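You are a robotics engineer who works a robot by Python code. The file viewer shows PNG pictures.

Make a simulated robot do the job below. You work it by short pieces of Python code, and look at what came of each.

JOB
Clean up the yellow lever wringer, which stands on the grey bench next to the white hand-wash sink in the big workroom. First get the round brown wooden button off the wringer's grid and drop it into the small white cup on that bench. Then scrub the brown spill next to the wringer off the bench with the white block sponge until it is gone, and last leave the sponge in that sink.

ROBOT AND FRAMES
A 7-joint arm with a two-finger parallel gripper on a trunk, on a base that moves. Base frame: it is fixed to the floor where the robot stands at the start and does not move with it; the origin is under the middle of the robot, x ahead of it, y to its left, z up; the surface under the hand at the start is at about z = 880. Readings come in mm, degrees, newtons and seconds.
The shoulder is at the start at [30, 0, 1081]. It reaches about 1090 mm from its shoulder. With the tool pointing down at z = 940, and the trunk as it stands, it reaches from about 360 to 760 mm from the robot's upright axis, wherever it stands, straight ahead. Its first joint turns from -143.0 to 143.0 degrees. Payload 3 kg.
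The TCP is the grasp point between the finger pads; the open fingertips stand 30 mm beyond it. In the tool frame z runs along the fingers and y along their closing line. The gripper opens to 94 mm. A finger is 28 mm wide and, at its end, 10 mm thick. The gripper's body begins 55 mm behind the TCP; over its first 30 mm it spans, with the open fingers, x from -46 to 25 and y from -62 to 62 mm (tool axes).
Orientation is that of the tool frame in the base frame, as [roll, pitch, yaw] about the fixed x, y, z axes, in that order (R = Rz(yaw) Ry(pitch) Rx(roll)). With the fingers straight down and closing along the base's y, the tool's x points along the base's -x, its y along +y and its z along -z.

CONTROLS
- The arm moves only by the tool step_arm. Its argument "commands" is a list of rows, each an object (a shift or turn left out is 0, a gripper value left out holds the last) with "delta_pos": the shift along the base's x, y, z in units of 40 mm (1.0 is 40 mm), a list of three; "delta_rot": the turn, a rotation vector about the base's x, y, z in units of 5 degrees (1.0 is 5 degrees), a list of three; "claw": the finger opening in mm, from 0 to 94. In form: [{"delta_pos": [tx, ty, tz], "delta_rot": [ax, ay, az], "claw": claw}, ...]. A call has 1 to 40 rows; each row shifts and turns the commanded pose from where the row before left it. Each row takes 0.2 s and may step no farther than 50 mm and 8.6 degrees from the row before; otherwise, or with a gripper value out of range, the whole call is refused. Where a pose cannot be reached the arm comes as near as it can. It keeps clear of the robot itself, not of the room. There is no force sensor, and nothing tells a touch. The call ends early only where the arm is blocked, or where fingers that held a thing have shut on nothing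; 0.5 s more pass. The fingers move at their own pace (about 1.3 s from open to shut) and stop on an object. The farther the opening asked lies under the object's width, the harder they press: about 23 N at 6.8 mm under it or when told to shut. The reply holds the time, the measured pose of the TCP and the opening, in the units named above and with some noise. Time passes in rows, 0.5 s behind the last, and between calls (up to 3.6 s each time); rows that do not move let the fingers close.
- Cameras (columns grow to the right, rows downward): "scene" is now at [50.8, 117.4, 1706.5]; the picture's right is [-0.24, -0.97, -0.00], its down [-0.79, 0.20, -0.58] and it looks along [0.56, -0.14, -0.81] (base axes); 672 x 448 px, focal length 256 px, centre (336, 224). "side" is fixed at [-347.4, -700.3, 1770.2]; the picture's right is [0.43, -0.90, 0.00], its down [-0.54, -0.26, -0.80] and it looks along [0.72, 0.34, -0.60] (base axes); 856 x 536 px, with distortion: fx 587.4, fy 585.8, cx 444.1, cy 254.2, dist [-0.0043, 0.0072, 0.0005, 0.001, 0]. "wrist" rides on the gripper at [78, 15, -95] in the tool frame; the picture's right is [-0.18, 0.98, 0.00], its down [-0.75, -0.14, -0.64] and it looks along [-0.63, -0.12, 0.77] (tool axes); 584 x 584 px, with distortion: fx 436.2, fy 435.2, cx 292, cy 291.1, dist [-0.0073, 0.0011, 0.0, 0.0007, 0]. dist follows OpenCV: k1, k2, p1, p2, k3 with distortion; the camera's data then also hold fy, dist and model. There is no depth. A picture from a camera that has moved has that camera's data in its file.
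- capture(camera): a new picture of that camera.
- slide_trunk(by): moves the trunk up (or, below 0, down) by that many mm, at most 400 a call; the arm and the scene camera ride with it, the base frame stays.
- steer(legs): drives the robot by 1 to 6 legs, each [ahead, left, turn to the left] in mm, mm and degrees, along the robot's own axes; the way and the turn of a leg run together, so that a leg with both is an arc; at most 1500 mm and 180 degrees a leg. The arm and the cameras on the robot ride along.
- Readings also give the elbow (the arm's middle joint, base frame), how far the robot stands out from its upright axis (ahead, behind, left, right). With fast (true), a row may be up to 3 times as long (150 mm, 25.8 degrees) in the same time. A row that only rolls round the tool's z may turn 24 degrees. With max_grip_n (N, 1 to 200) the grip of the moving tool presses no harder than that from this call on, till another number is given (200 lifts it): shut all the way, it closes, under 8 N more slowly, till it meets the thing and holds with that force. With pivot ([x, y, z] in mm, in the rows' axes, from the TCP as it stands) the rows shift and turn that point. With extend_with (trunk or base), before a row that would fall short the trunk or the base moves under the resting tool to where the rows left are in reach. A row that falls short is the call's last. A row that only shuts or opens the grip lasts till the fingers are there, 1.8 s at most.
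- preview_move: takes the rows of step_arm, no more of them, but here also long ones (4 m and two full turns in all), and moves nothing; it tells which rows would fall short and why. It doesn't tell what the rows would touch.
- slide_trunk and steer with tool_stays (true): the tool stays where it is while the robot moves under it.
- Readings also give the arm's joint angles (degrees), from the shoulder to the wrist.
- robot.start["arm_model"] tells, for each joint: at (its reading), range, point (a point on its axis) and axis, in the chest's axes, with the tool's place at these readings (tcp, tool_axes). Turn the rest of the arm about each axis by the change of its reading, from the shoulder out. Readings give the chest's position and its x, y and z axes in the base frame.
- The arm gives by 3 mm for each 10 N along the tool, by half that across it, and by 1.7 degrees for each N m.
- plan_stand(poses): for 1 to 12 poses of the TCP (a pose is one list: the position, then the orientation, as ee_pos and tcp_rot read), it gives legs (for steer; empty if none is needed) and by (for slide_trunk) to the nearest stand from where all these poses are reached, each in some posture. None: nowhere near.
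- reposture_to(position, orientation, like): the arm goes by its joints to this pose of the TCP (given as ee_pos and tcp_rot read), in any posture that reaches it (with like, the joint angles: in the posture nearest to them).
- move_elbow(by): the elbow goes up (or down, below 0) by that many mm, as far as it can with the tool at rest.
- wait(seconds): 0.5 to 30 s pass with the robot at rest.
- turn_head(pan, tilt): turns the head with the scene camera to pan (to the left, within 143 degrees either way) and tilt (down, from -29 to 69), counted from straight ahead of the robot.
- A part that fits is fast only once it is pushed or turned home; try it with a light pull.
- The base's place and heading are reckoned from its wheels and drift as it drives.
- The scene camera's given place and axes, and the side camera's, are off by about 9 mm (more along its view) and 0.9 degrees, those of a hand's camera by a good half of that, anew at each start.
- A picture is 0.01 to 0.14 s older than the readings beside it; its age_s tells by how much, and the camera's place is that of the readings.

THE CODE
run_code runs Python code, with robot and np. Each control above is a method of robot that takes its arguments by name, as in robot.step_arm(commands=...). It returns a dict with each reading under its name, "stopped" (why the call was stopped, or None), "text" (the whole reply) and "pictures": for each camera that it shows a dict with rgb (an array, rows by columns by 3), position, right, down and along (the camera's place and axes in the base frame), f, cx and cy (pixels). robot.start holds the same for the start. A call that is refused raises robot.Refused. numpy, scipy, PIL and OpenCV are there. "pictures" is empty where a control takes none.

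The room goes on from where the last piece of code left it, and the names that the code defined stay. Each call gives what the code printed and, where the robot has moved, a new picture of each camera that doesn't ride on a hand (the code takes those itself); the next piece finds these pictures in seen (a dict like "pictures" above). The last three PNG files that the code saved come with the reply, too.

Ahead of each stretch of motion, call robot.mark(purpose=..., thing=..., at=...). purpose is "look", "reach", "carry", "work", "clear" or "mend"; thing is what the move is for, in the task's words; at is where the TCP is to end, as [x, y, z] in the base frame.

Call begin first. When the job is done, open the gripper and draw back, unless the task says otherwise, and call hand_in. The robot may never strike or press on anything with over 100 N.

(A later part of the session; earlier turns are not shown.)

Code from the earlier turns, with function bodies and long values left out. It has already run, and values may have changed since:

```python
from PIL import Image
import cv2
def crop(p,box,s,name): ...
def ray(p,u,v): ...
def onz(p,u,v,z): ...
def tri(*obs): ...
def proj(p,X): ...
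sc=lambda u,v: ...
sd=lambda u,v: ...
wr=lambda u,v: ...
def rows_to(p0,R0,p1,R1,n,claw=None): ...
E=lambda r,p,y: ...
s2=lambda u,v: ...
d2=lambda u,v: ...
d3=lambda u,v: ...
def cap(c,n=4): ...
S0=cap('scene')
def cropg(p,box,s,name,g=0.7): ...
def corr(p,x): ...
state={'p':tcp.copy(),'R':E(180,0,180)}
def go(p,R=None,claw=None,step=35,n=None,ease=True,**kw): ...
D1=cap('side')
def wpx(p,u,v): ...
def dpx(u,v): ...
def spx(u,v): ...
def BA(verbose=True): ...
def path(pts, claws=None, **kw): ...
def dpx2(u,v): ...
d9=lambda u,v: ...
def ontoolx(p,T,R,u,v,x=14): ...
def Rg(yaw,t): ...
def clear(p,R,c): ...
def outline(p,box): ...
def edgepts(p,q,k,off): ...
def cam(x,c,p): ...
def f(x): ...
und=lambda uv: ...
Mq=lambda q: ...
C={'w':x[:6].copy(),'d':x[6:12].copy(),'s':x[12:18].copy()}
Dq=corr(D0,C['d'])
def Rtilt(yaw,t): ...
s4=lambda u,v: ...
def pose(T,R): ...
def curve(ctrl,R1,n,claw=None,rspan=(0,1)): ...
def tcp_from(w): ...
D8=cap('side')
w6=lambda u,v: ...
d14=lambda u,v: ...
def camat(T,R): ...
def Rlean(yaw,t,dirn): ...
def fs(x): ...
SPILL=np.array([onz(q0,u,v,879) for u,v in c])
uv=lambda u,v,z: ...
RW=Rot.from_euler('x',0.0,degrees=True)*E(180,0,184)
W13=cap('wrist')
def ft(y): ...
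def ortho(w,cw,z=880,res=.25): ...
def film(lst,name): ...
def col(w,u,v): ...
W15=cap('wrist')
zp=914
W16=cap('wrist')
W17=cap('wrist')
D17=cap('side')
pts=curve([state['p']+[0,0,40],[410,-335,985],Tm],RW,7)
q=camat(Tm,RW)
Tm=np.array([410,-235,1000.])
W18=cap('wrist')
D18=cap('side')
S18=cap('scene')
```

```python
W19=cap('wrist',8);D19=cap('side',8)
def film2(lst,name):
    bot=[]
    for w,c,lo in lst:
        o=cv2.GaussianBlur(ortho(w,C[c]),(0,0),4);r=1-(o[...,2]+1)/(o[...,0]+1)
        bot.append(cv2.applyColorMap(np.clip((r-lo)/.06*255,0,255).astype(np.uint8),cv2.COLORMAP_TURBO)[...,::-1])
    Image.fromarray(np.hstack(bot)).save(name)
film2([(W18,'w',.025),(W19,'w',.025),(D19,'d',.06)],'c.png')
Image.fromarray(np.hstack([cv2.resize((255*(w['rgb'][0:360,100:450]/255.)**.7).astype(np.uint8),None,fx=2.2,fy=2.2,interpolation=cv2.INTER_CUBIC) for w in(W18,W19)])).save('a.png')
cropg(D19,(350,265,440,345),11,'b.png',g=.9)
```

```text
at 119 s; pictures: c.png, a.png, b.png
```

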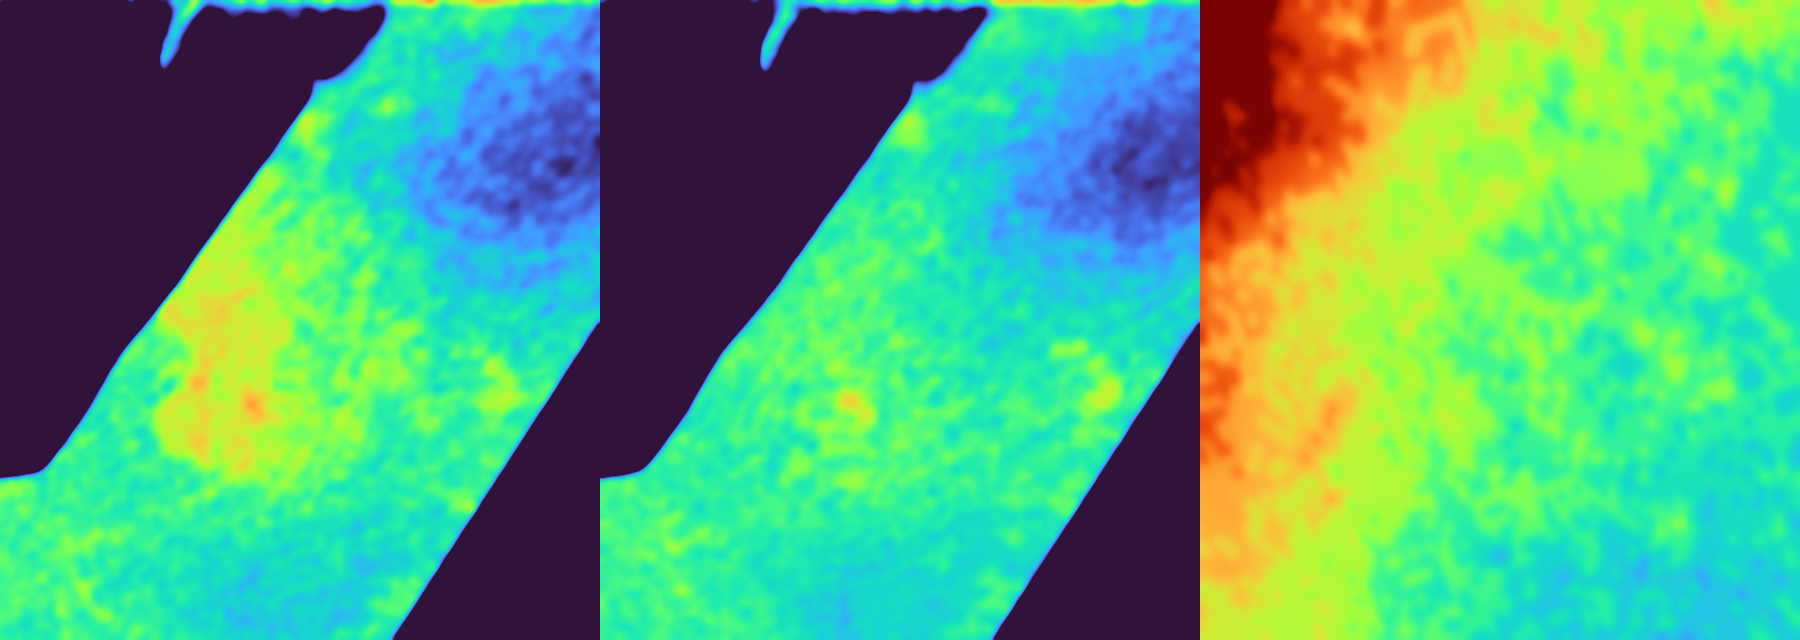

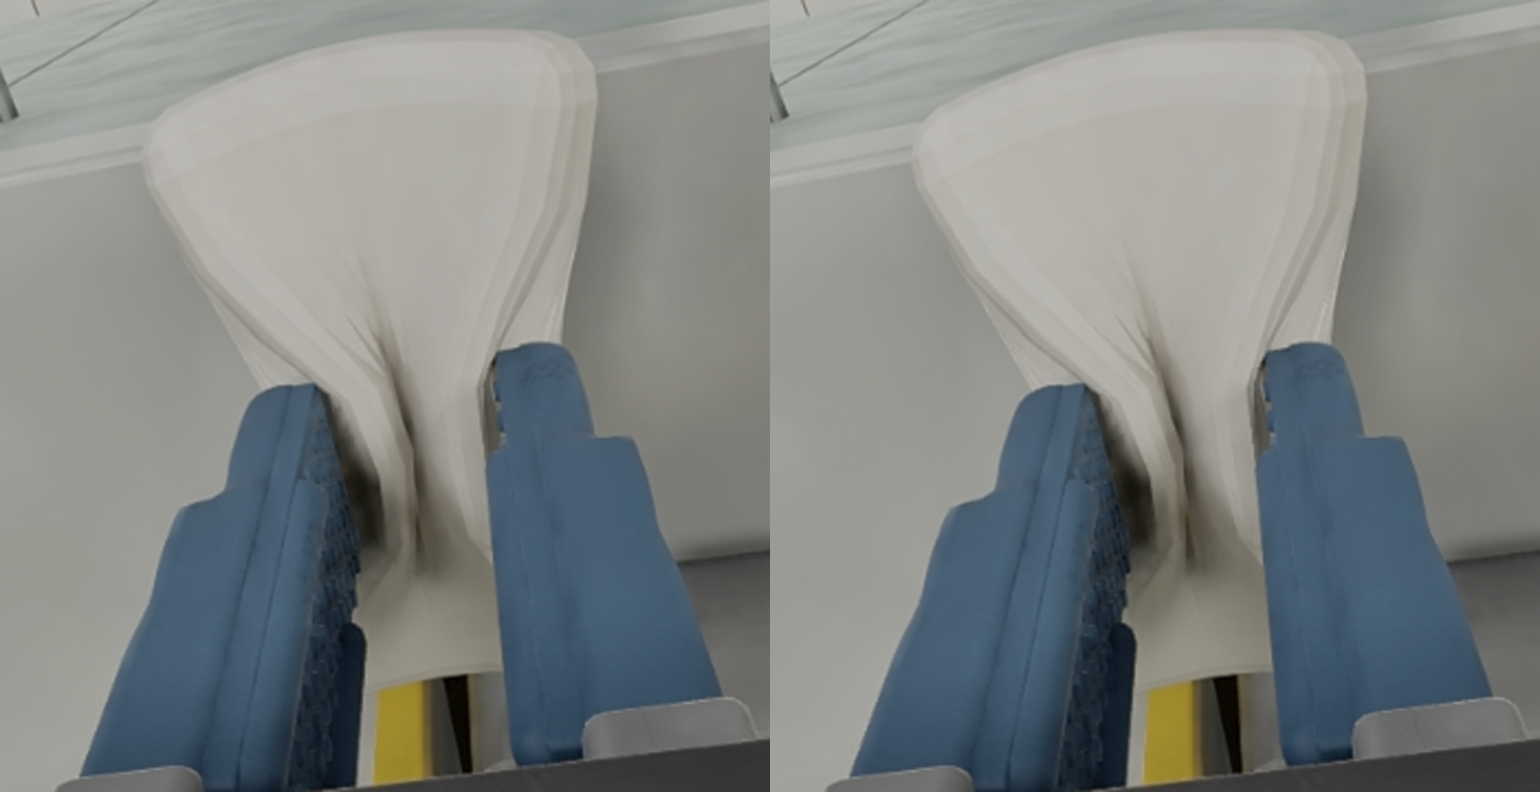

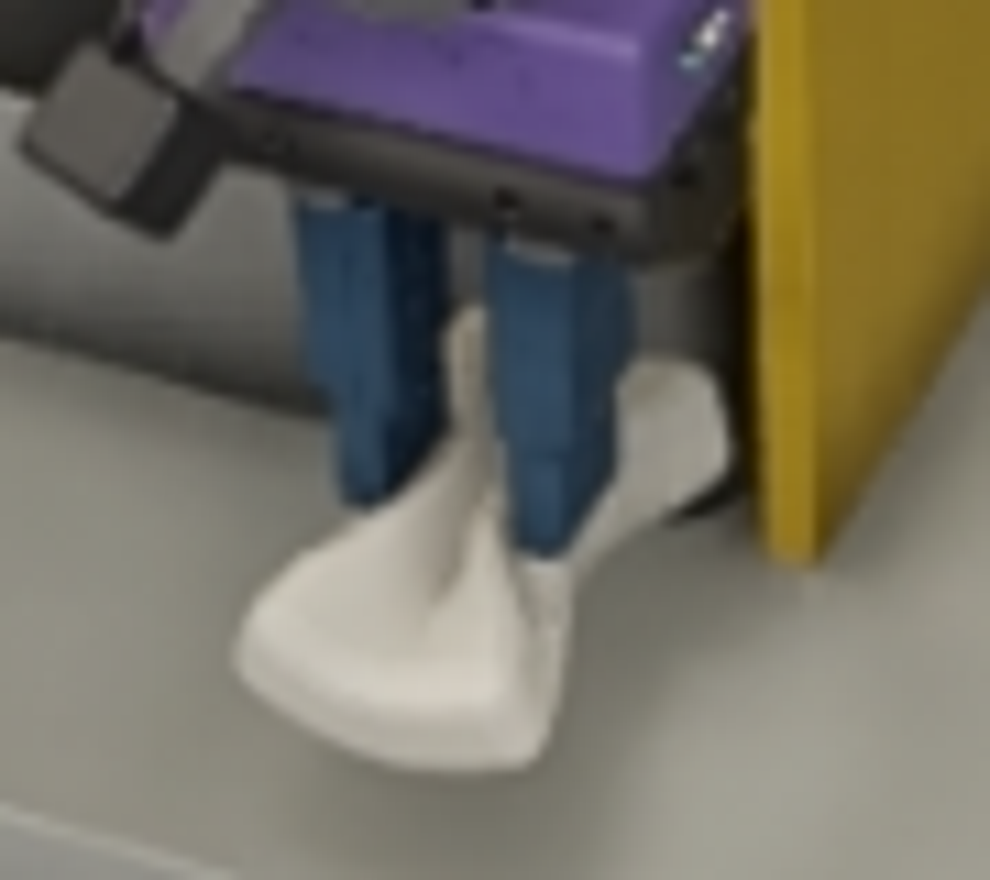

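```python
for T,R in[([520,-240,592],RW),([540,-240,592],RW),([500,-240,592],RW),([520,-240,592],Rlean(4,6,0))]:
    T=np.array(T,float);b=np.r_[T[:2],900]
    print(T,robot.preview_move(commands=rows_to(state['p'],RW,b,R,3)+rows_to(b,R,T,R,8))['text'][:300])
Sq=corr(S18,C['s']);S0q=corr(S0,C['s'])
cropg(S18,(40,150,300,390),5,'a.png',g=1)
cropg(D8,(100,150,340,350),5,'b.png',g=1)
print('drain',tri((Sq,204,295),(S0q,259,283),(Dq,263.5,321)))
print('trunk rim',[onz(Sq,u,v,z) for u,v in[(383,328),(350,338)] for z in(900,980)])
```

```text
[ 520. -240.  592.] every row is in reach
[ 540. -240.  592.] every row is in reach
[ 500. -240.  592.] every row is in reach
[ 520. -240.  592.] every row is in reach
drain (array([586.6, 331.8, 545.2]), array([2.6, 1.3, 2.1]))
trunk rim [array([ 196.6, -325.1,  900. ]), array([ 182.2, -305.7,  980. ]), array([ 192.9, -223.6,  900. ]), array([ 178.9, -214.6,  980. ])]
at 123 s; pictures: scene, side, a.png, b.png
```

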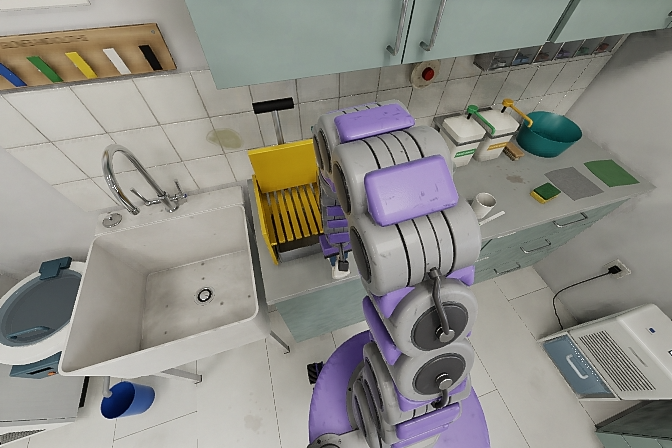

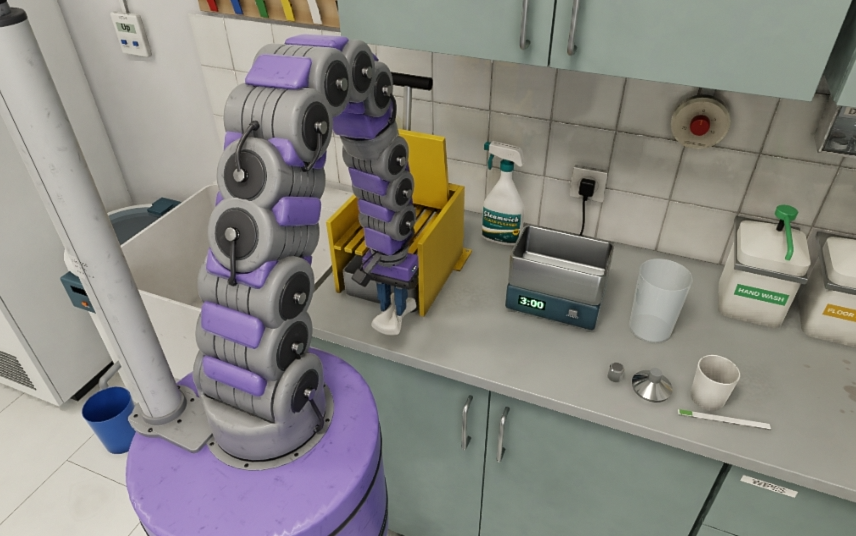

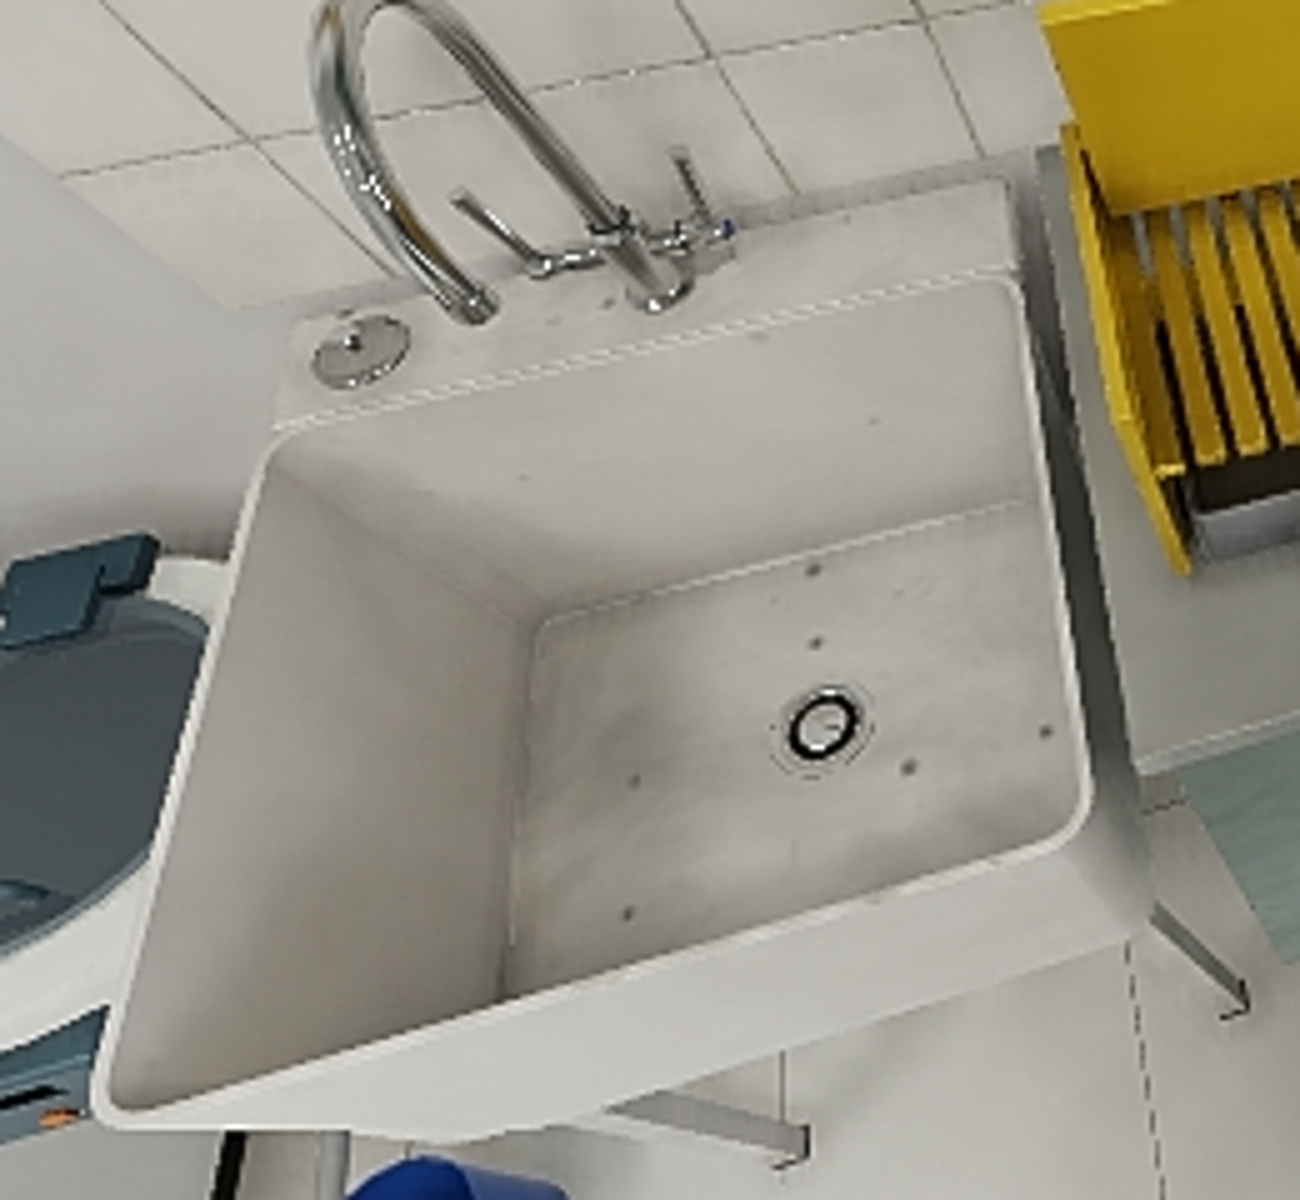

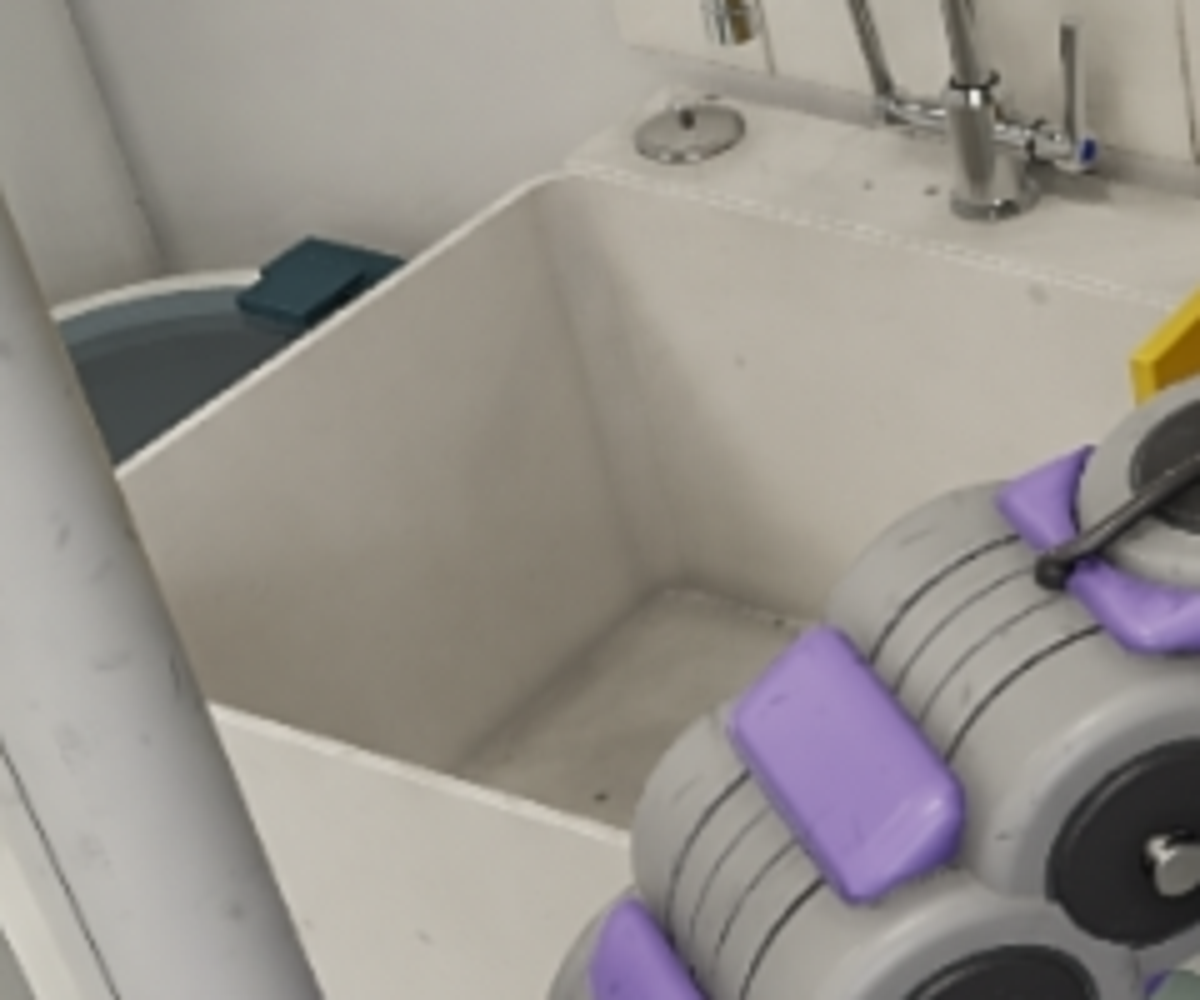

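```python
robot.mark(purpose='carry',thing='white block sponge',at=[520,215,594])
r20=robot.steer(legs=[[-22,390,0]]);print(r20['text'])
```

```text
t: 126.0
ee_pos: [385.8, 146.3, 998.9]
tcp_rot: [179.8, -0.2, -175.7]
finger_gap: 23.7
joint angles: [-0.8, 10.0, -1.6, 33.2, 10.2, 5.8, -11.3]
elbow: [329.5, 148.4, 1453.2]
trunk travel left (down, up): [-174.0, 216.0]
robot x, y, heading: [-22.9, 133.4, 0.5]
stands out: [461.0, 274.0, 256.0, 256.0]
chest position: [-19.0, 135.3, 1167.0]
chest axes: [[1.0, 0.0064, -0.0021], [-0.0064, 1.0, -0.0011], [0.0021, 0.0011, 1.0]]
head pan, tilt: [-14.1, 54.3]
at 126 s; pictures: scene, side
```

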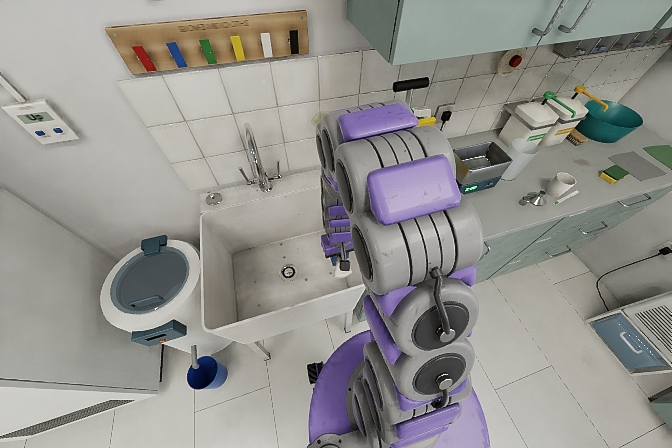

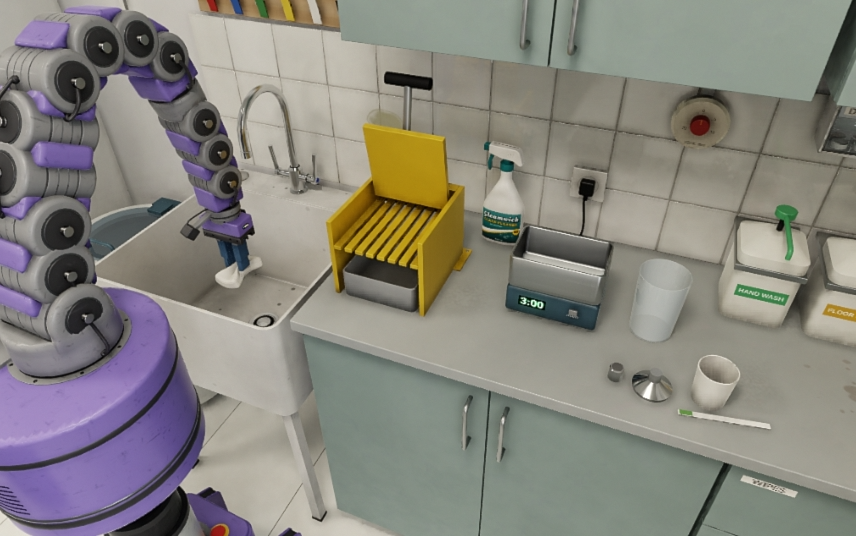

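```python
W20=cap('wrist');T20,R20=tcp_from(W20);print(T20,R20.as_euler('xyz',degrees=True))
state['p']=T20;state['R']=R20
cropg(W20,(0,0,584,400),2,'a.png',g=.9)
print('drain pred',(proj(corr(W20,C['w']),[587,332,545])+.5)*2)
TS=np.array([520,215,594.])
pts=curve([[500,205,995],[520,215,920],[520,215,660]],RW,15)
path(pts+[(TS,RW,None)],preview=True)
```

```text
[385.3 149.9 999.8] [ 180.    -0.3 -175.6]
drain pred [888.3 350.3]
every row is in reach
at 129 s; pictures: scene, side, a.png
```

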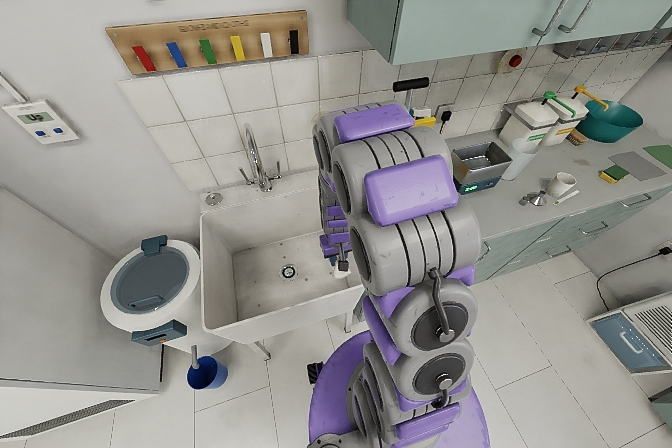

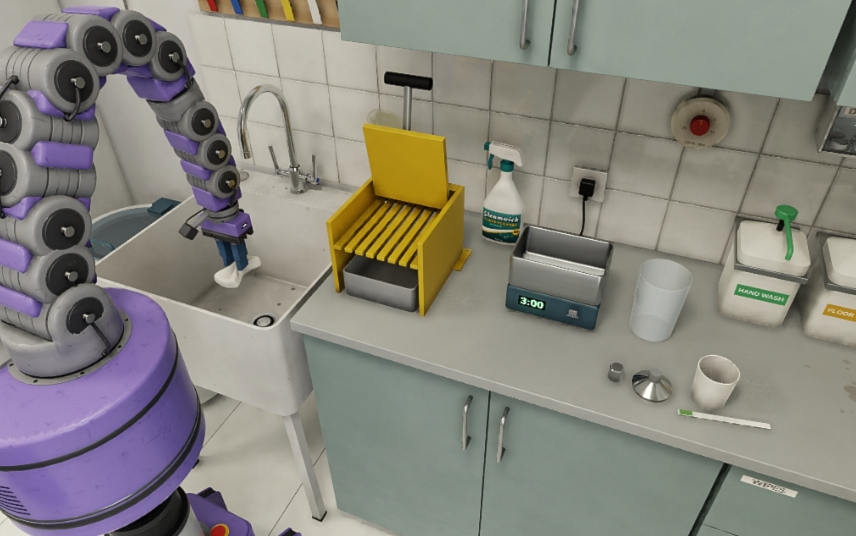

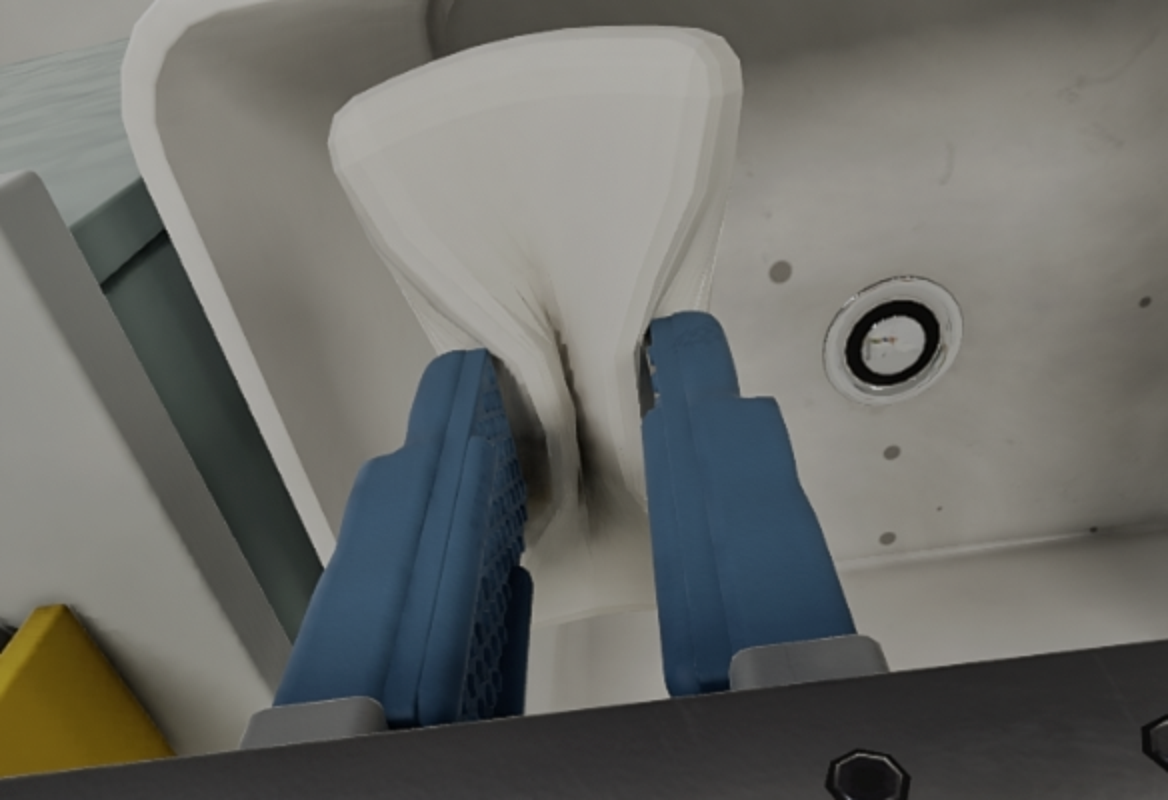

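```python
robot.mark(purpose='carry',thing='white block sponge',at=TS.tolist())
r21=path(pts)
W21=cap('wrist')
print('drain pred',(proj(corr(W21,C['w']),[587,332,545])+.5)*2)
cropg(W21,(0,0,584,400),2,'a.png',g=.9)
```

```text
t: 131.8
ee_pos: [519.7, 212.4, 727.3]
tcp_rot: [179.9, -0.1, -176.1]
finger_gap: 21.3
joint angles: [2.7, 27.9, -9.5, 19.3, 6.8, 6.2, 6.2]
elbow: [455.0, 197.3, 1182.2]
joints allow a turn about the tool's z of: [190.0, -200.0]
trunk travel left (down, up): [-174.0, 216.0]
robot x, y, heading: [-20.5, 134.4, 0.4]
stands out: [597.0, 274.0, 255.0, 255.0]
chest position: [-19.7, 135.3, 1166.1]
chest axes: [[1.0, 0.0064, -0.0027], [-0.0064, 1.0, -0.001], [0.0027, 0.001, 1.0]]
head pan, tilt: [-14.1, 54.3]
stopped in row 14: the held thing left the tool; the commanded pose is now the measured one
drain pred [963.8 330.7]
at 132 s; pictures: scene, side, a.png
```

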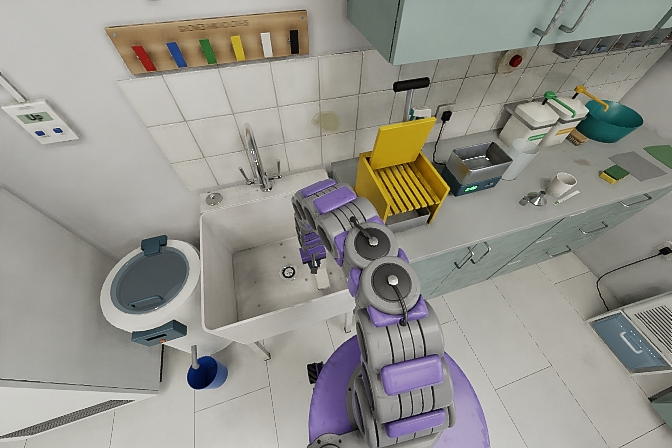

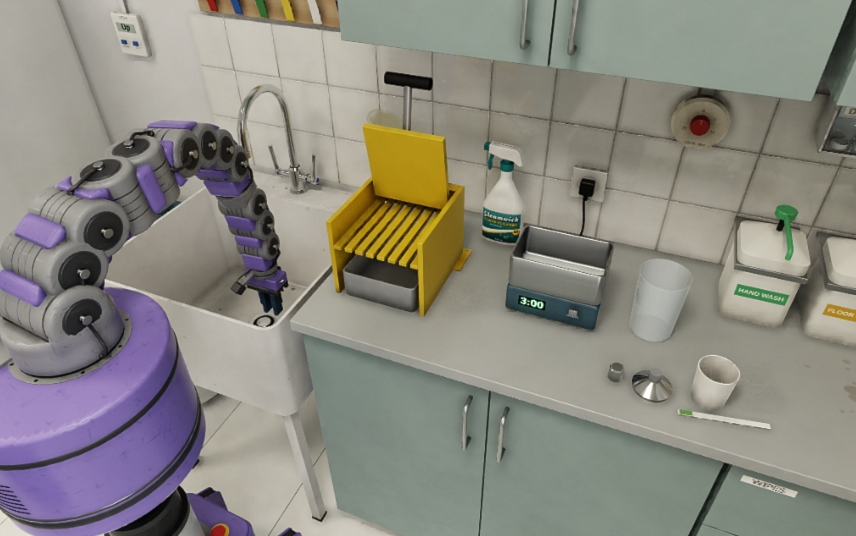

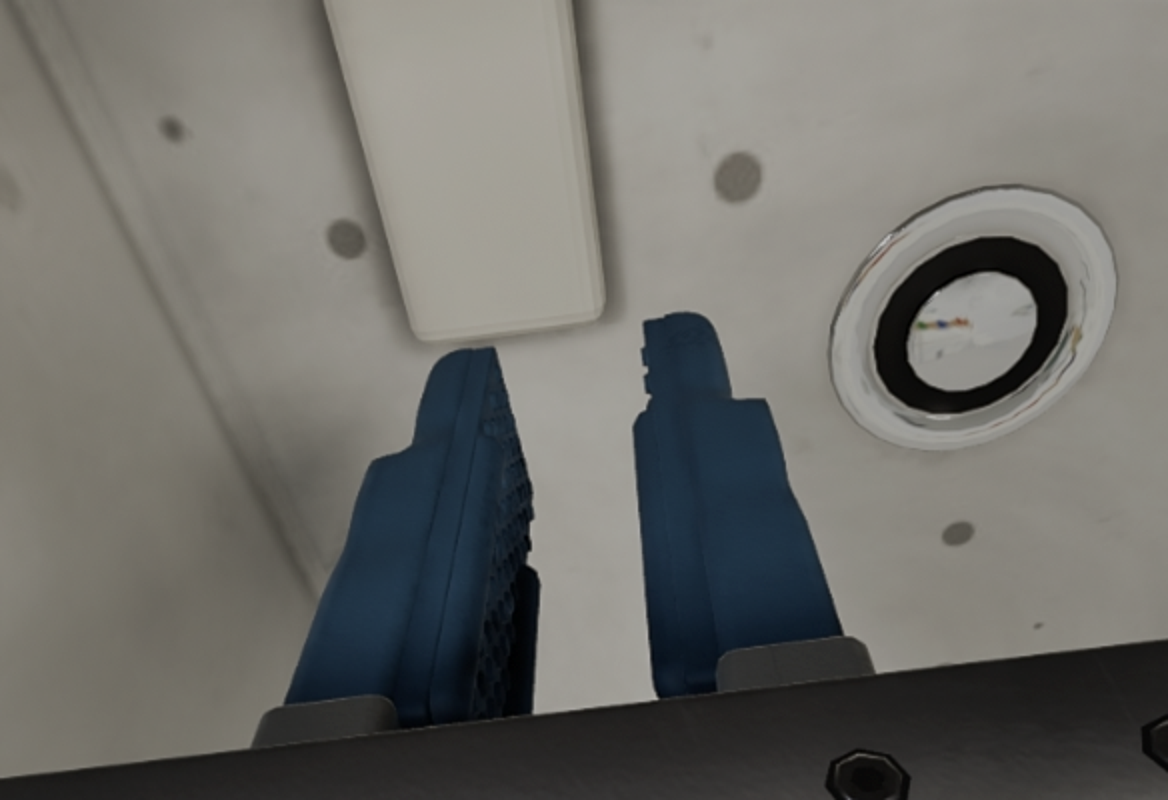

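```python
state['p']=np.array(r21['ee_pos']);state['R']=E(*r21['tcp_rot'])
TE=np.array([480,200,1020.])
robot.mark(purpose='clear',thing='white block sponge',at=TE.tolist())
r22=path(curve([[515,212,900],TE],RW,10,claw=94))
W22=cap('wrist');S22=cap('scene',8);D22=cap('side',8)
cropg(S22,(190,170,400,350),5,'a.png',g=1)
Image.fromarray(np.vstack([cv2.resize(d['rgb'][180:440,300:800],None,fx=2.6,fy=2.6,interpolation=cv2.INTER_CUBIC) for d in(D1,D22)])).save('b.png')
film([(D22,'d'),(S22,'s')],'c.png')
print('sponge far end',onz(corr(W21,C['w']),255,165,568))
```

```text
t: 134.6
ee_pos: [481.7, 201.2, 1018.6]
tcp_rot: [180.0, 0.0, -176.1]
finger_gap: 93.4
joint angles: [-4.2, 12.6, -5.1, 26.7, 14.0, 11.9, -4.6]
elbow: [360.7, 200.1, 1449.6]
joints allow a turn about the tool's z of: [200.0, -200.0]
trunk travel left (down, up): [-174.0, 216.0]
robot x, y, heading: [-20.6, 134.3, 0.4]
stands out: [553.0, 275.0, 255.0, 255.0]
chest position: [-19.9, 134.8, 1165.7]
chest axes: [[1.0, 0.0063, -0.0023], [-0.0063, 1.0, -0.001], [0.0023, 0.001, 1.0]]
head pan, tilt: [-14.1, 54.3]
sponge far end [561.4 185.6 568. ]
at 136 s; pictures: scene, side, a.png, b.png, c.png
```

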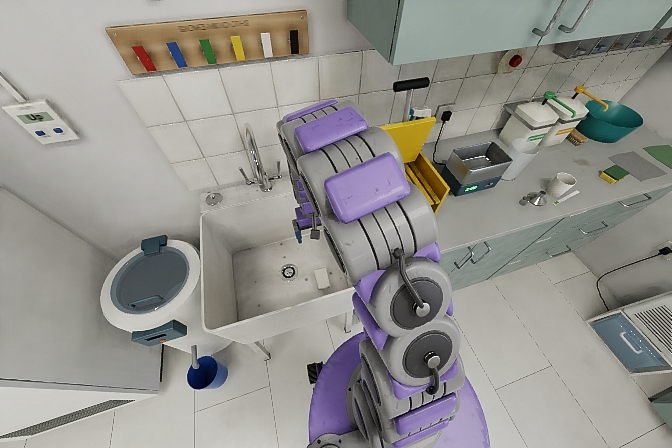

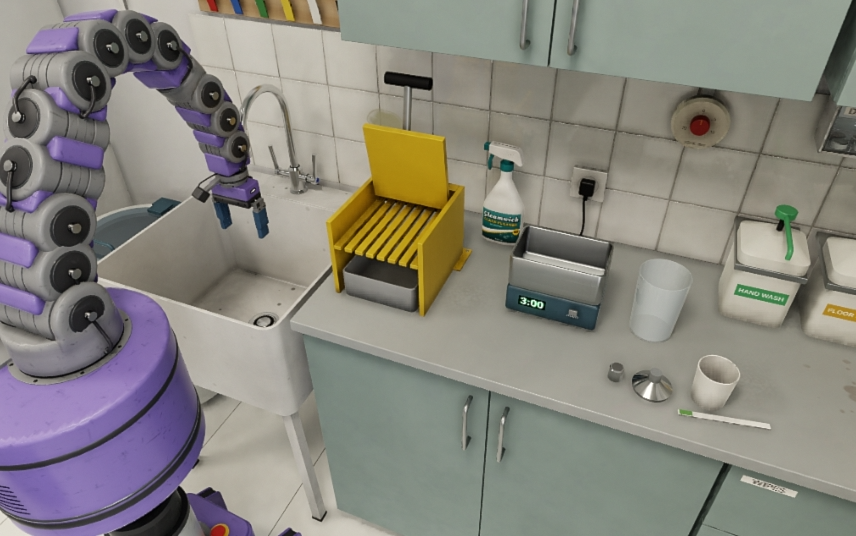

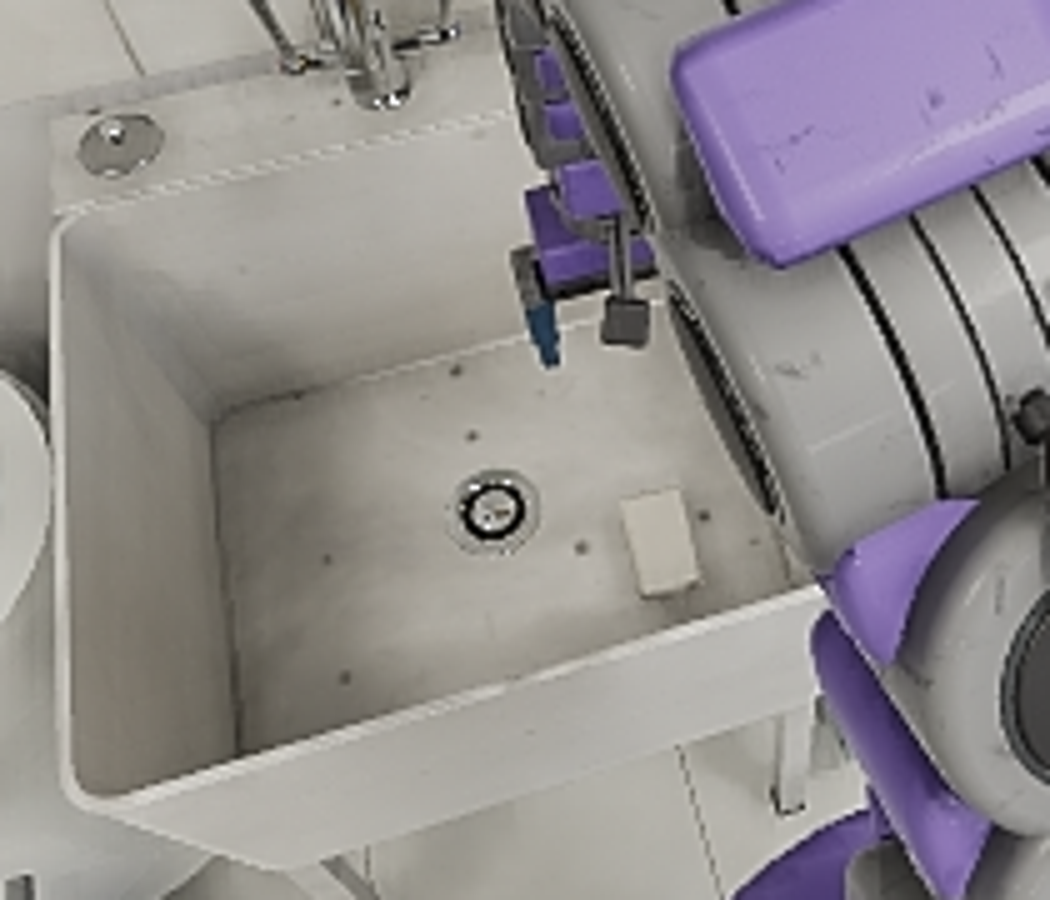

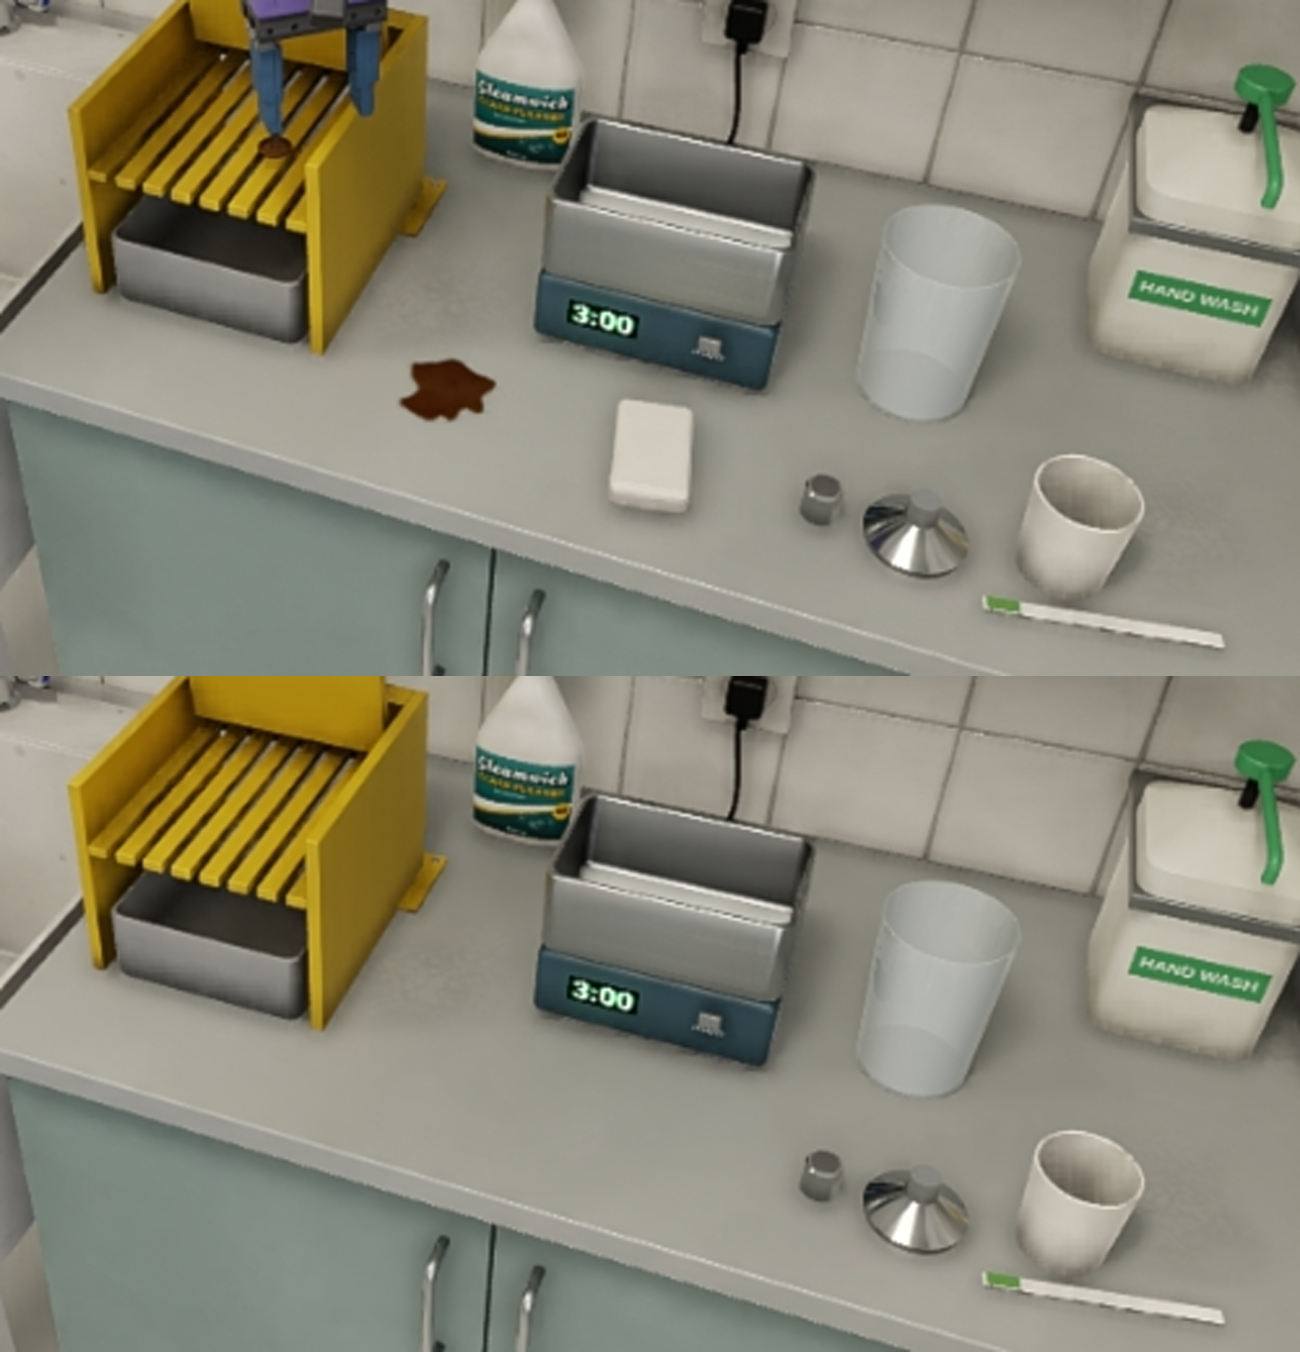

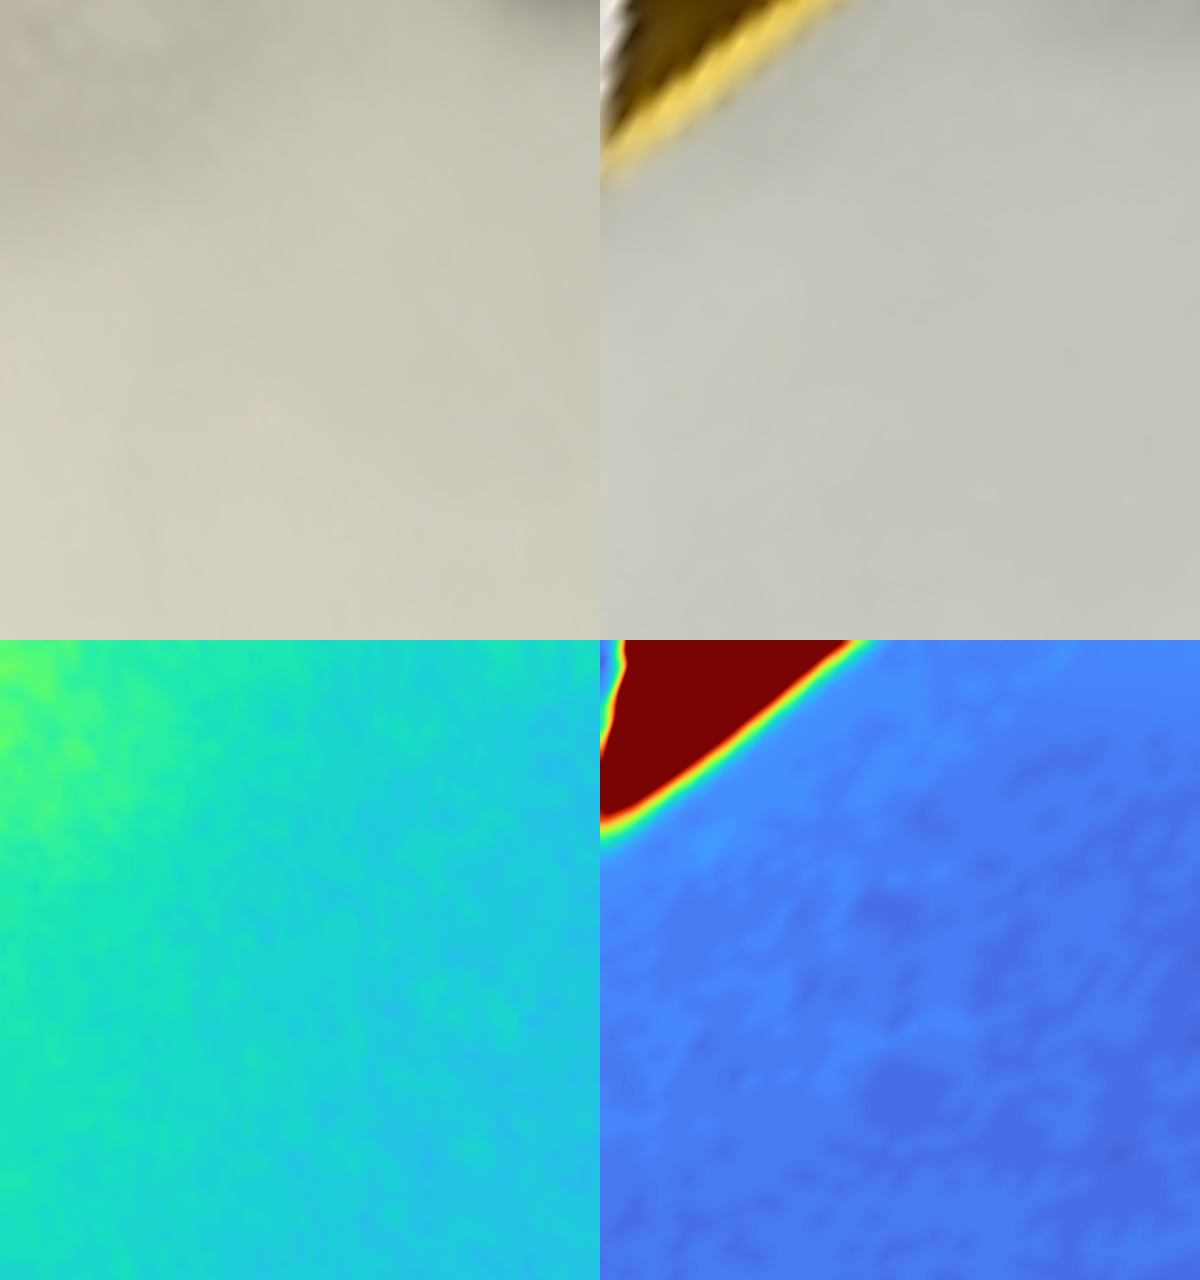

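Request:
hand_in()

```text
Handed in.
```

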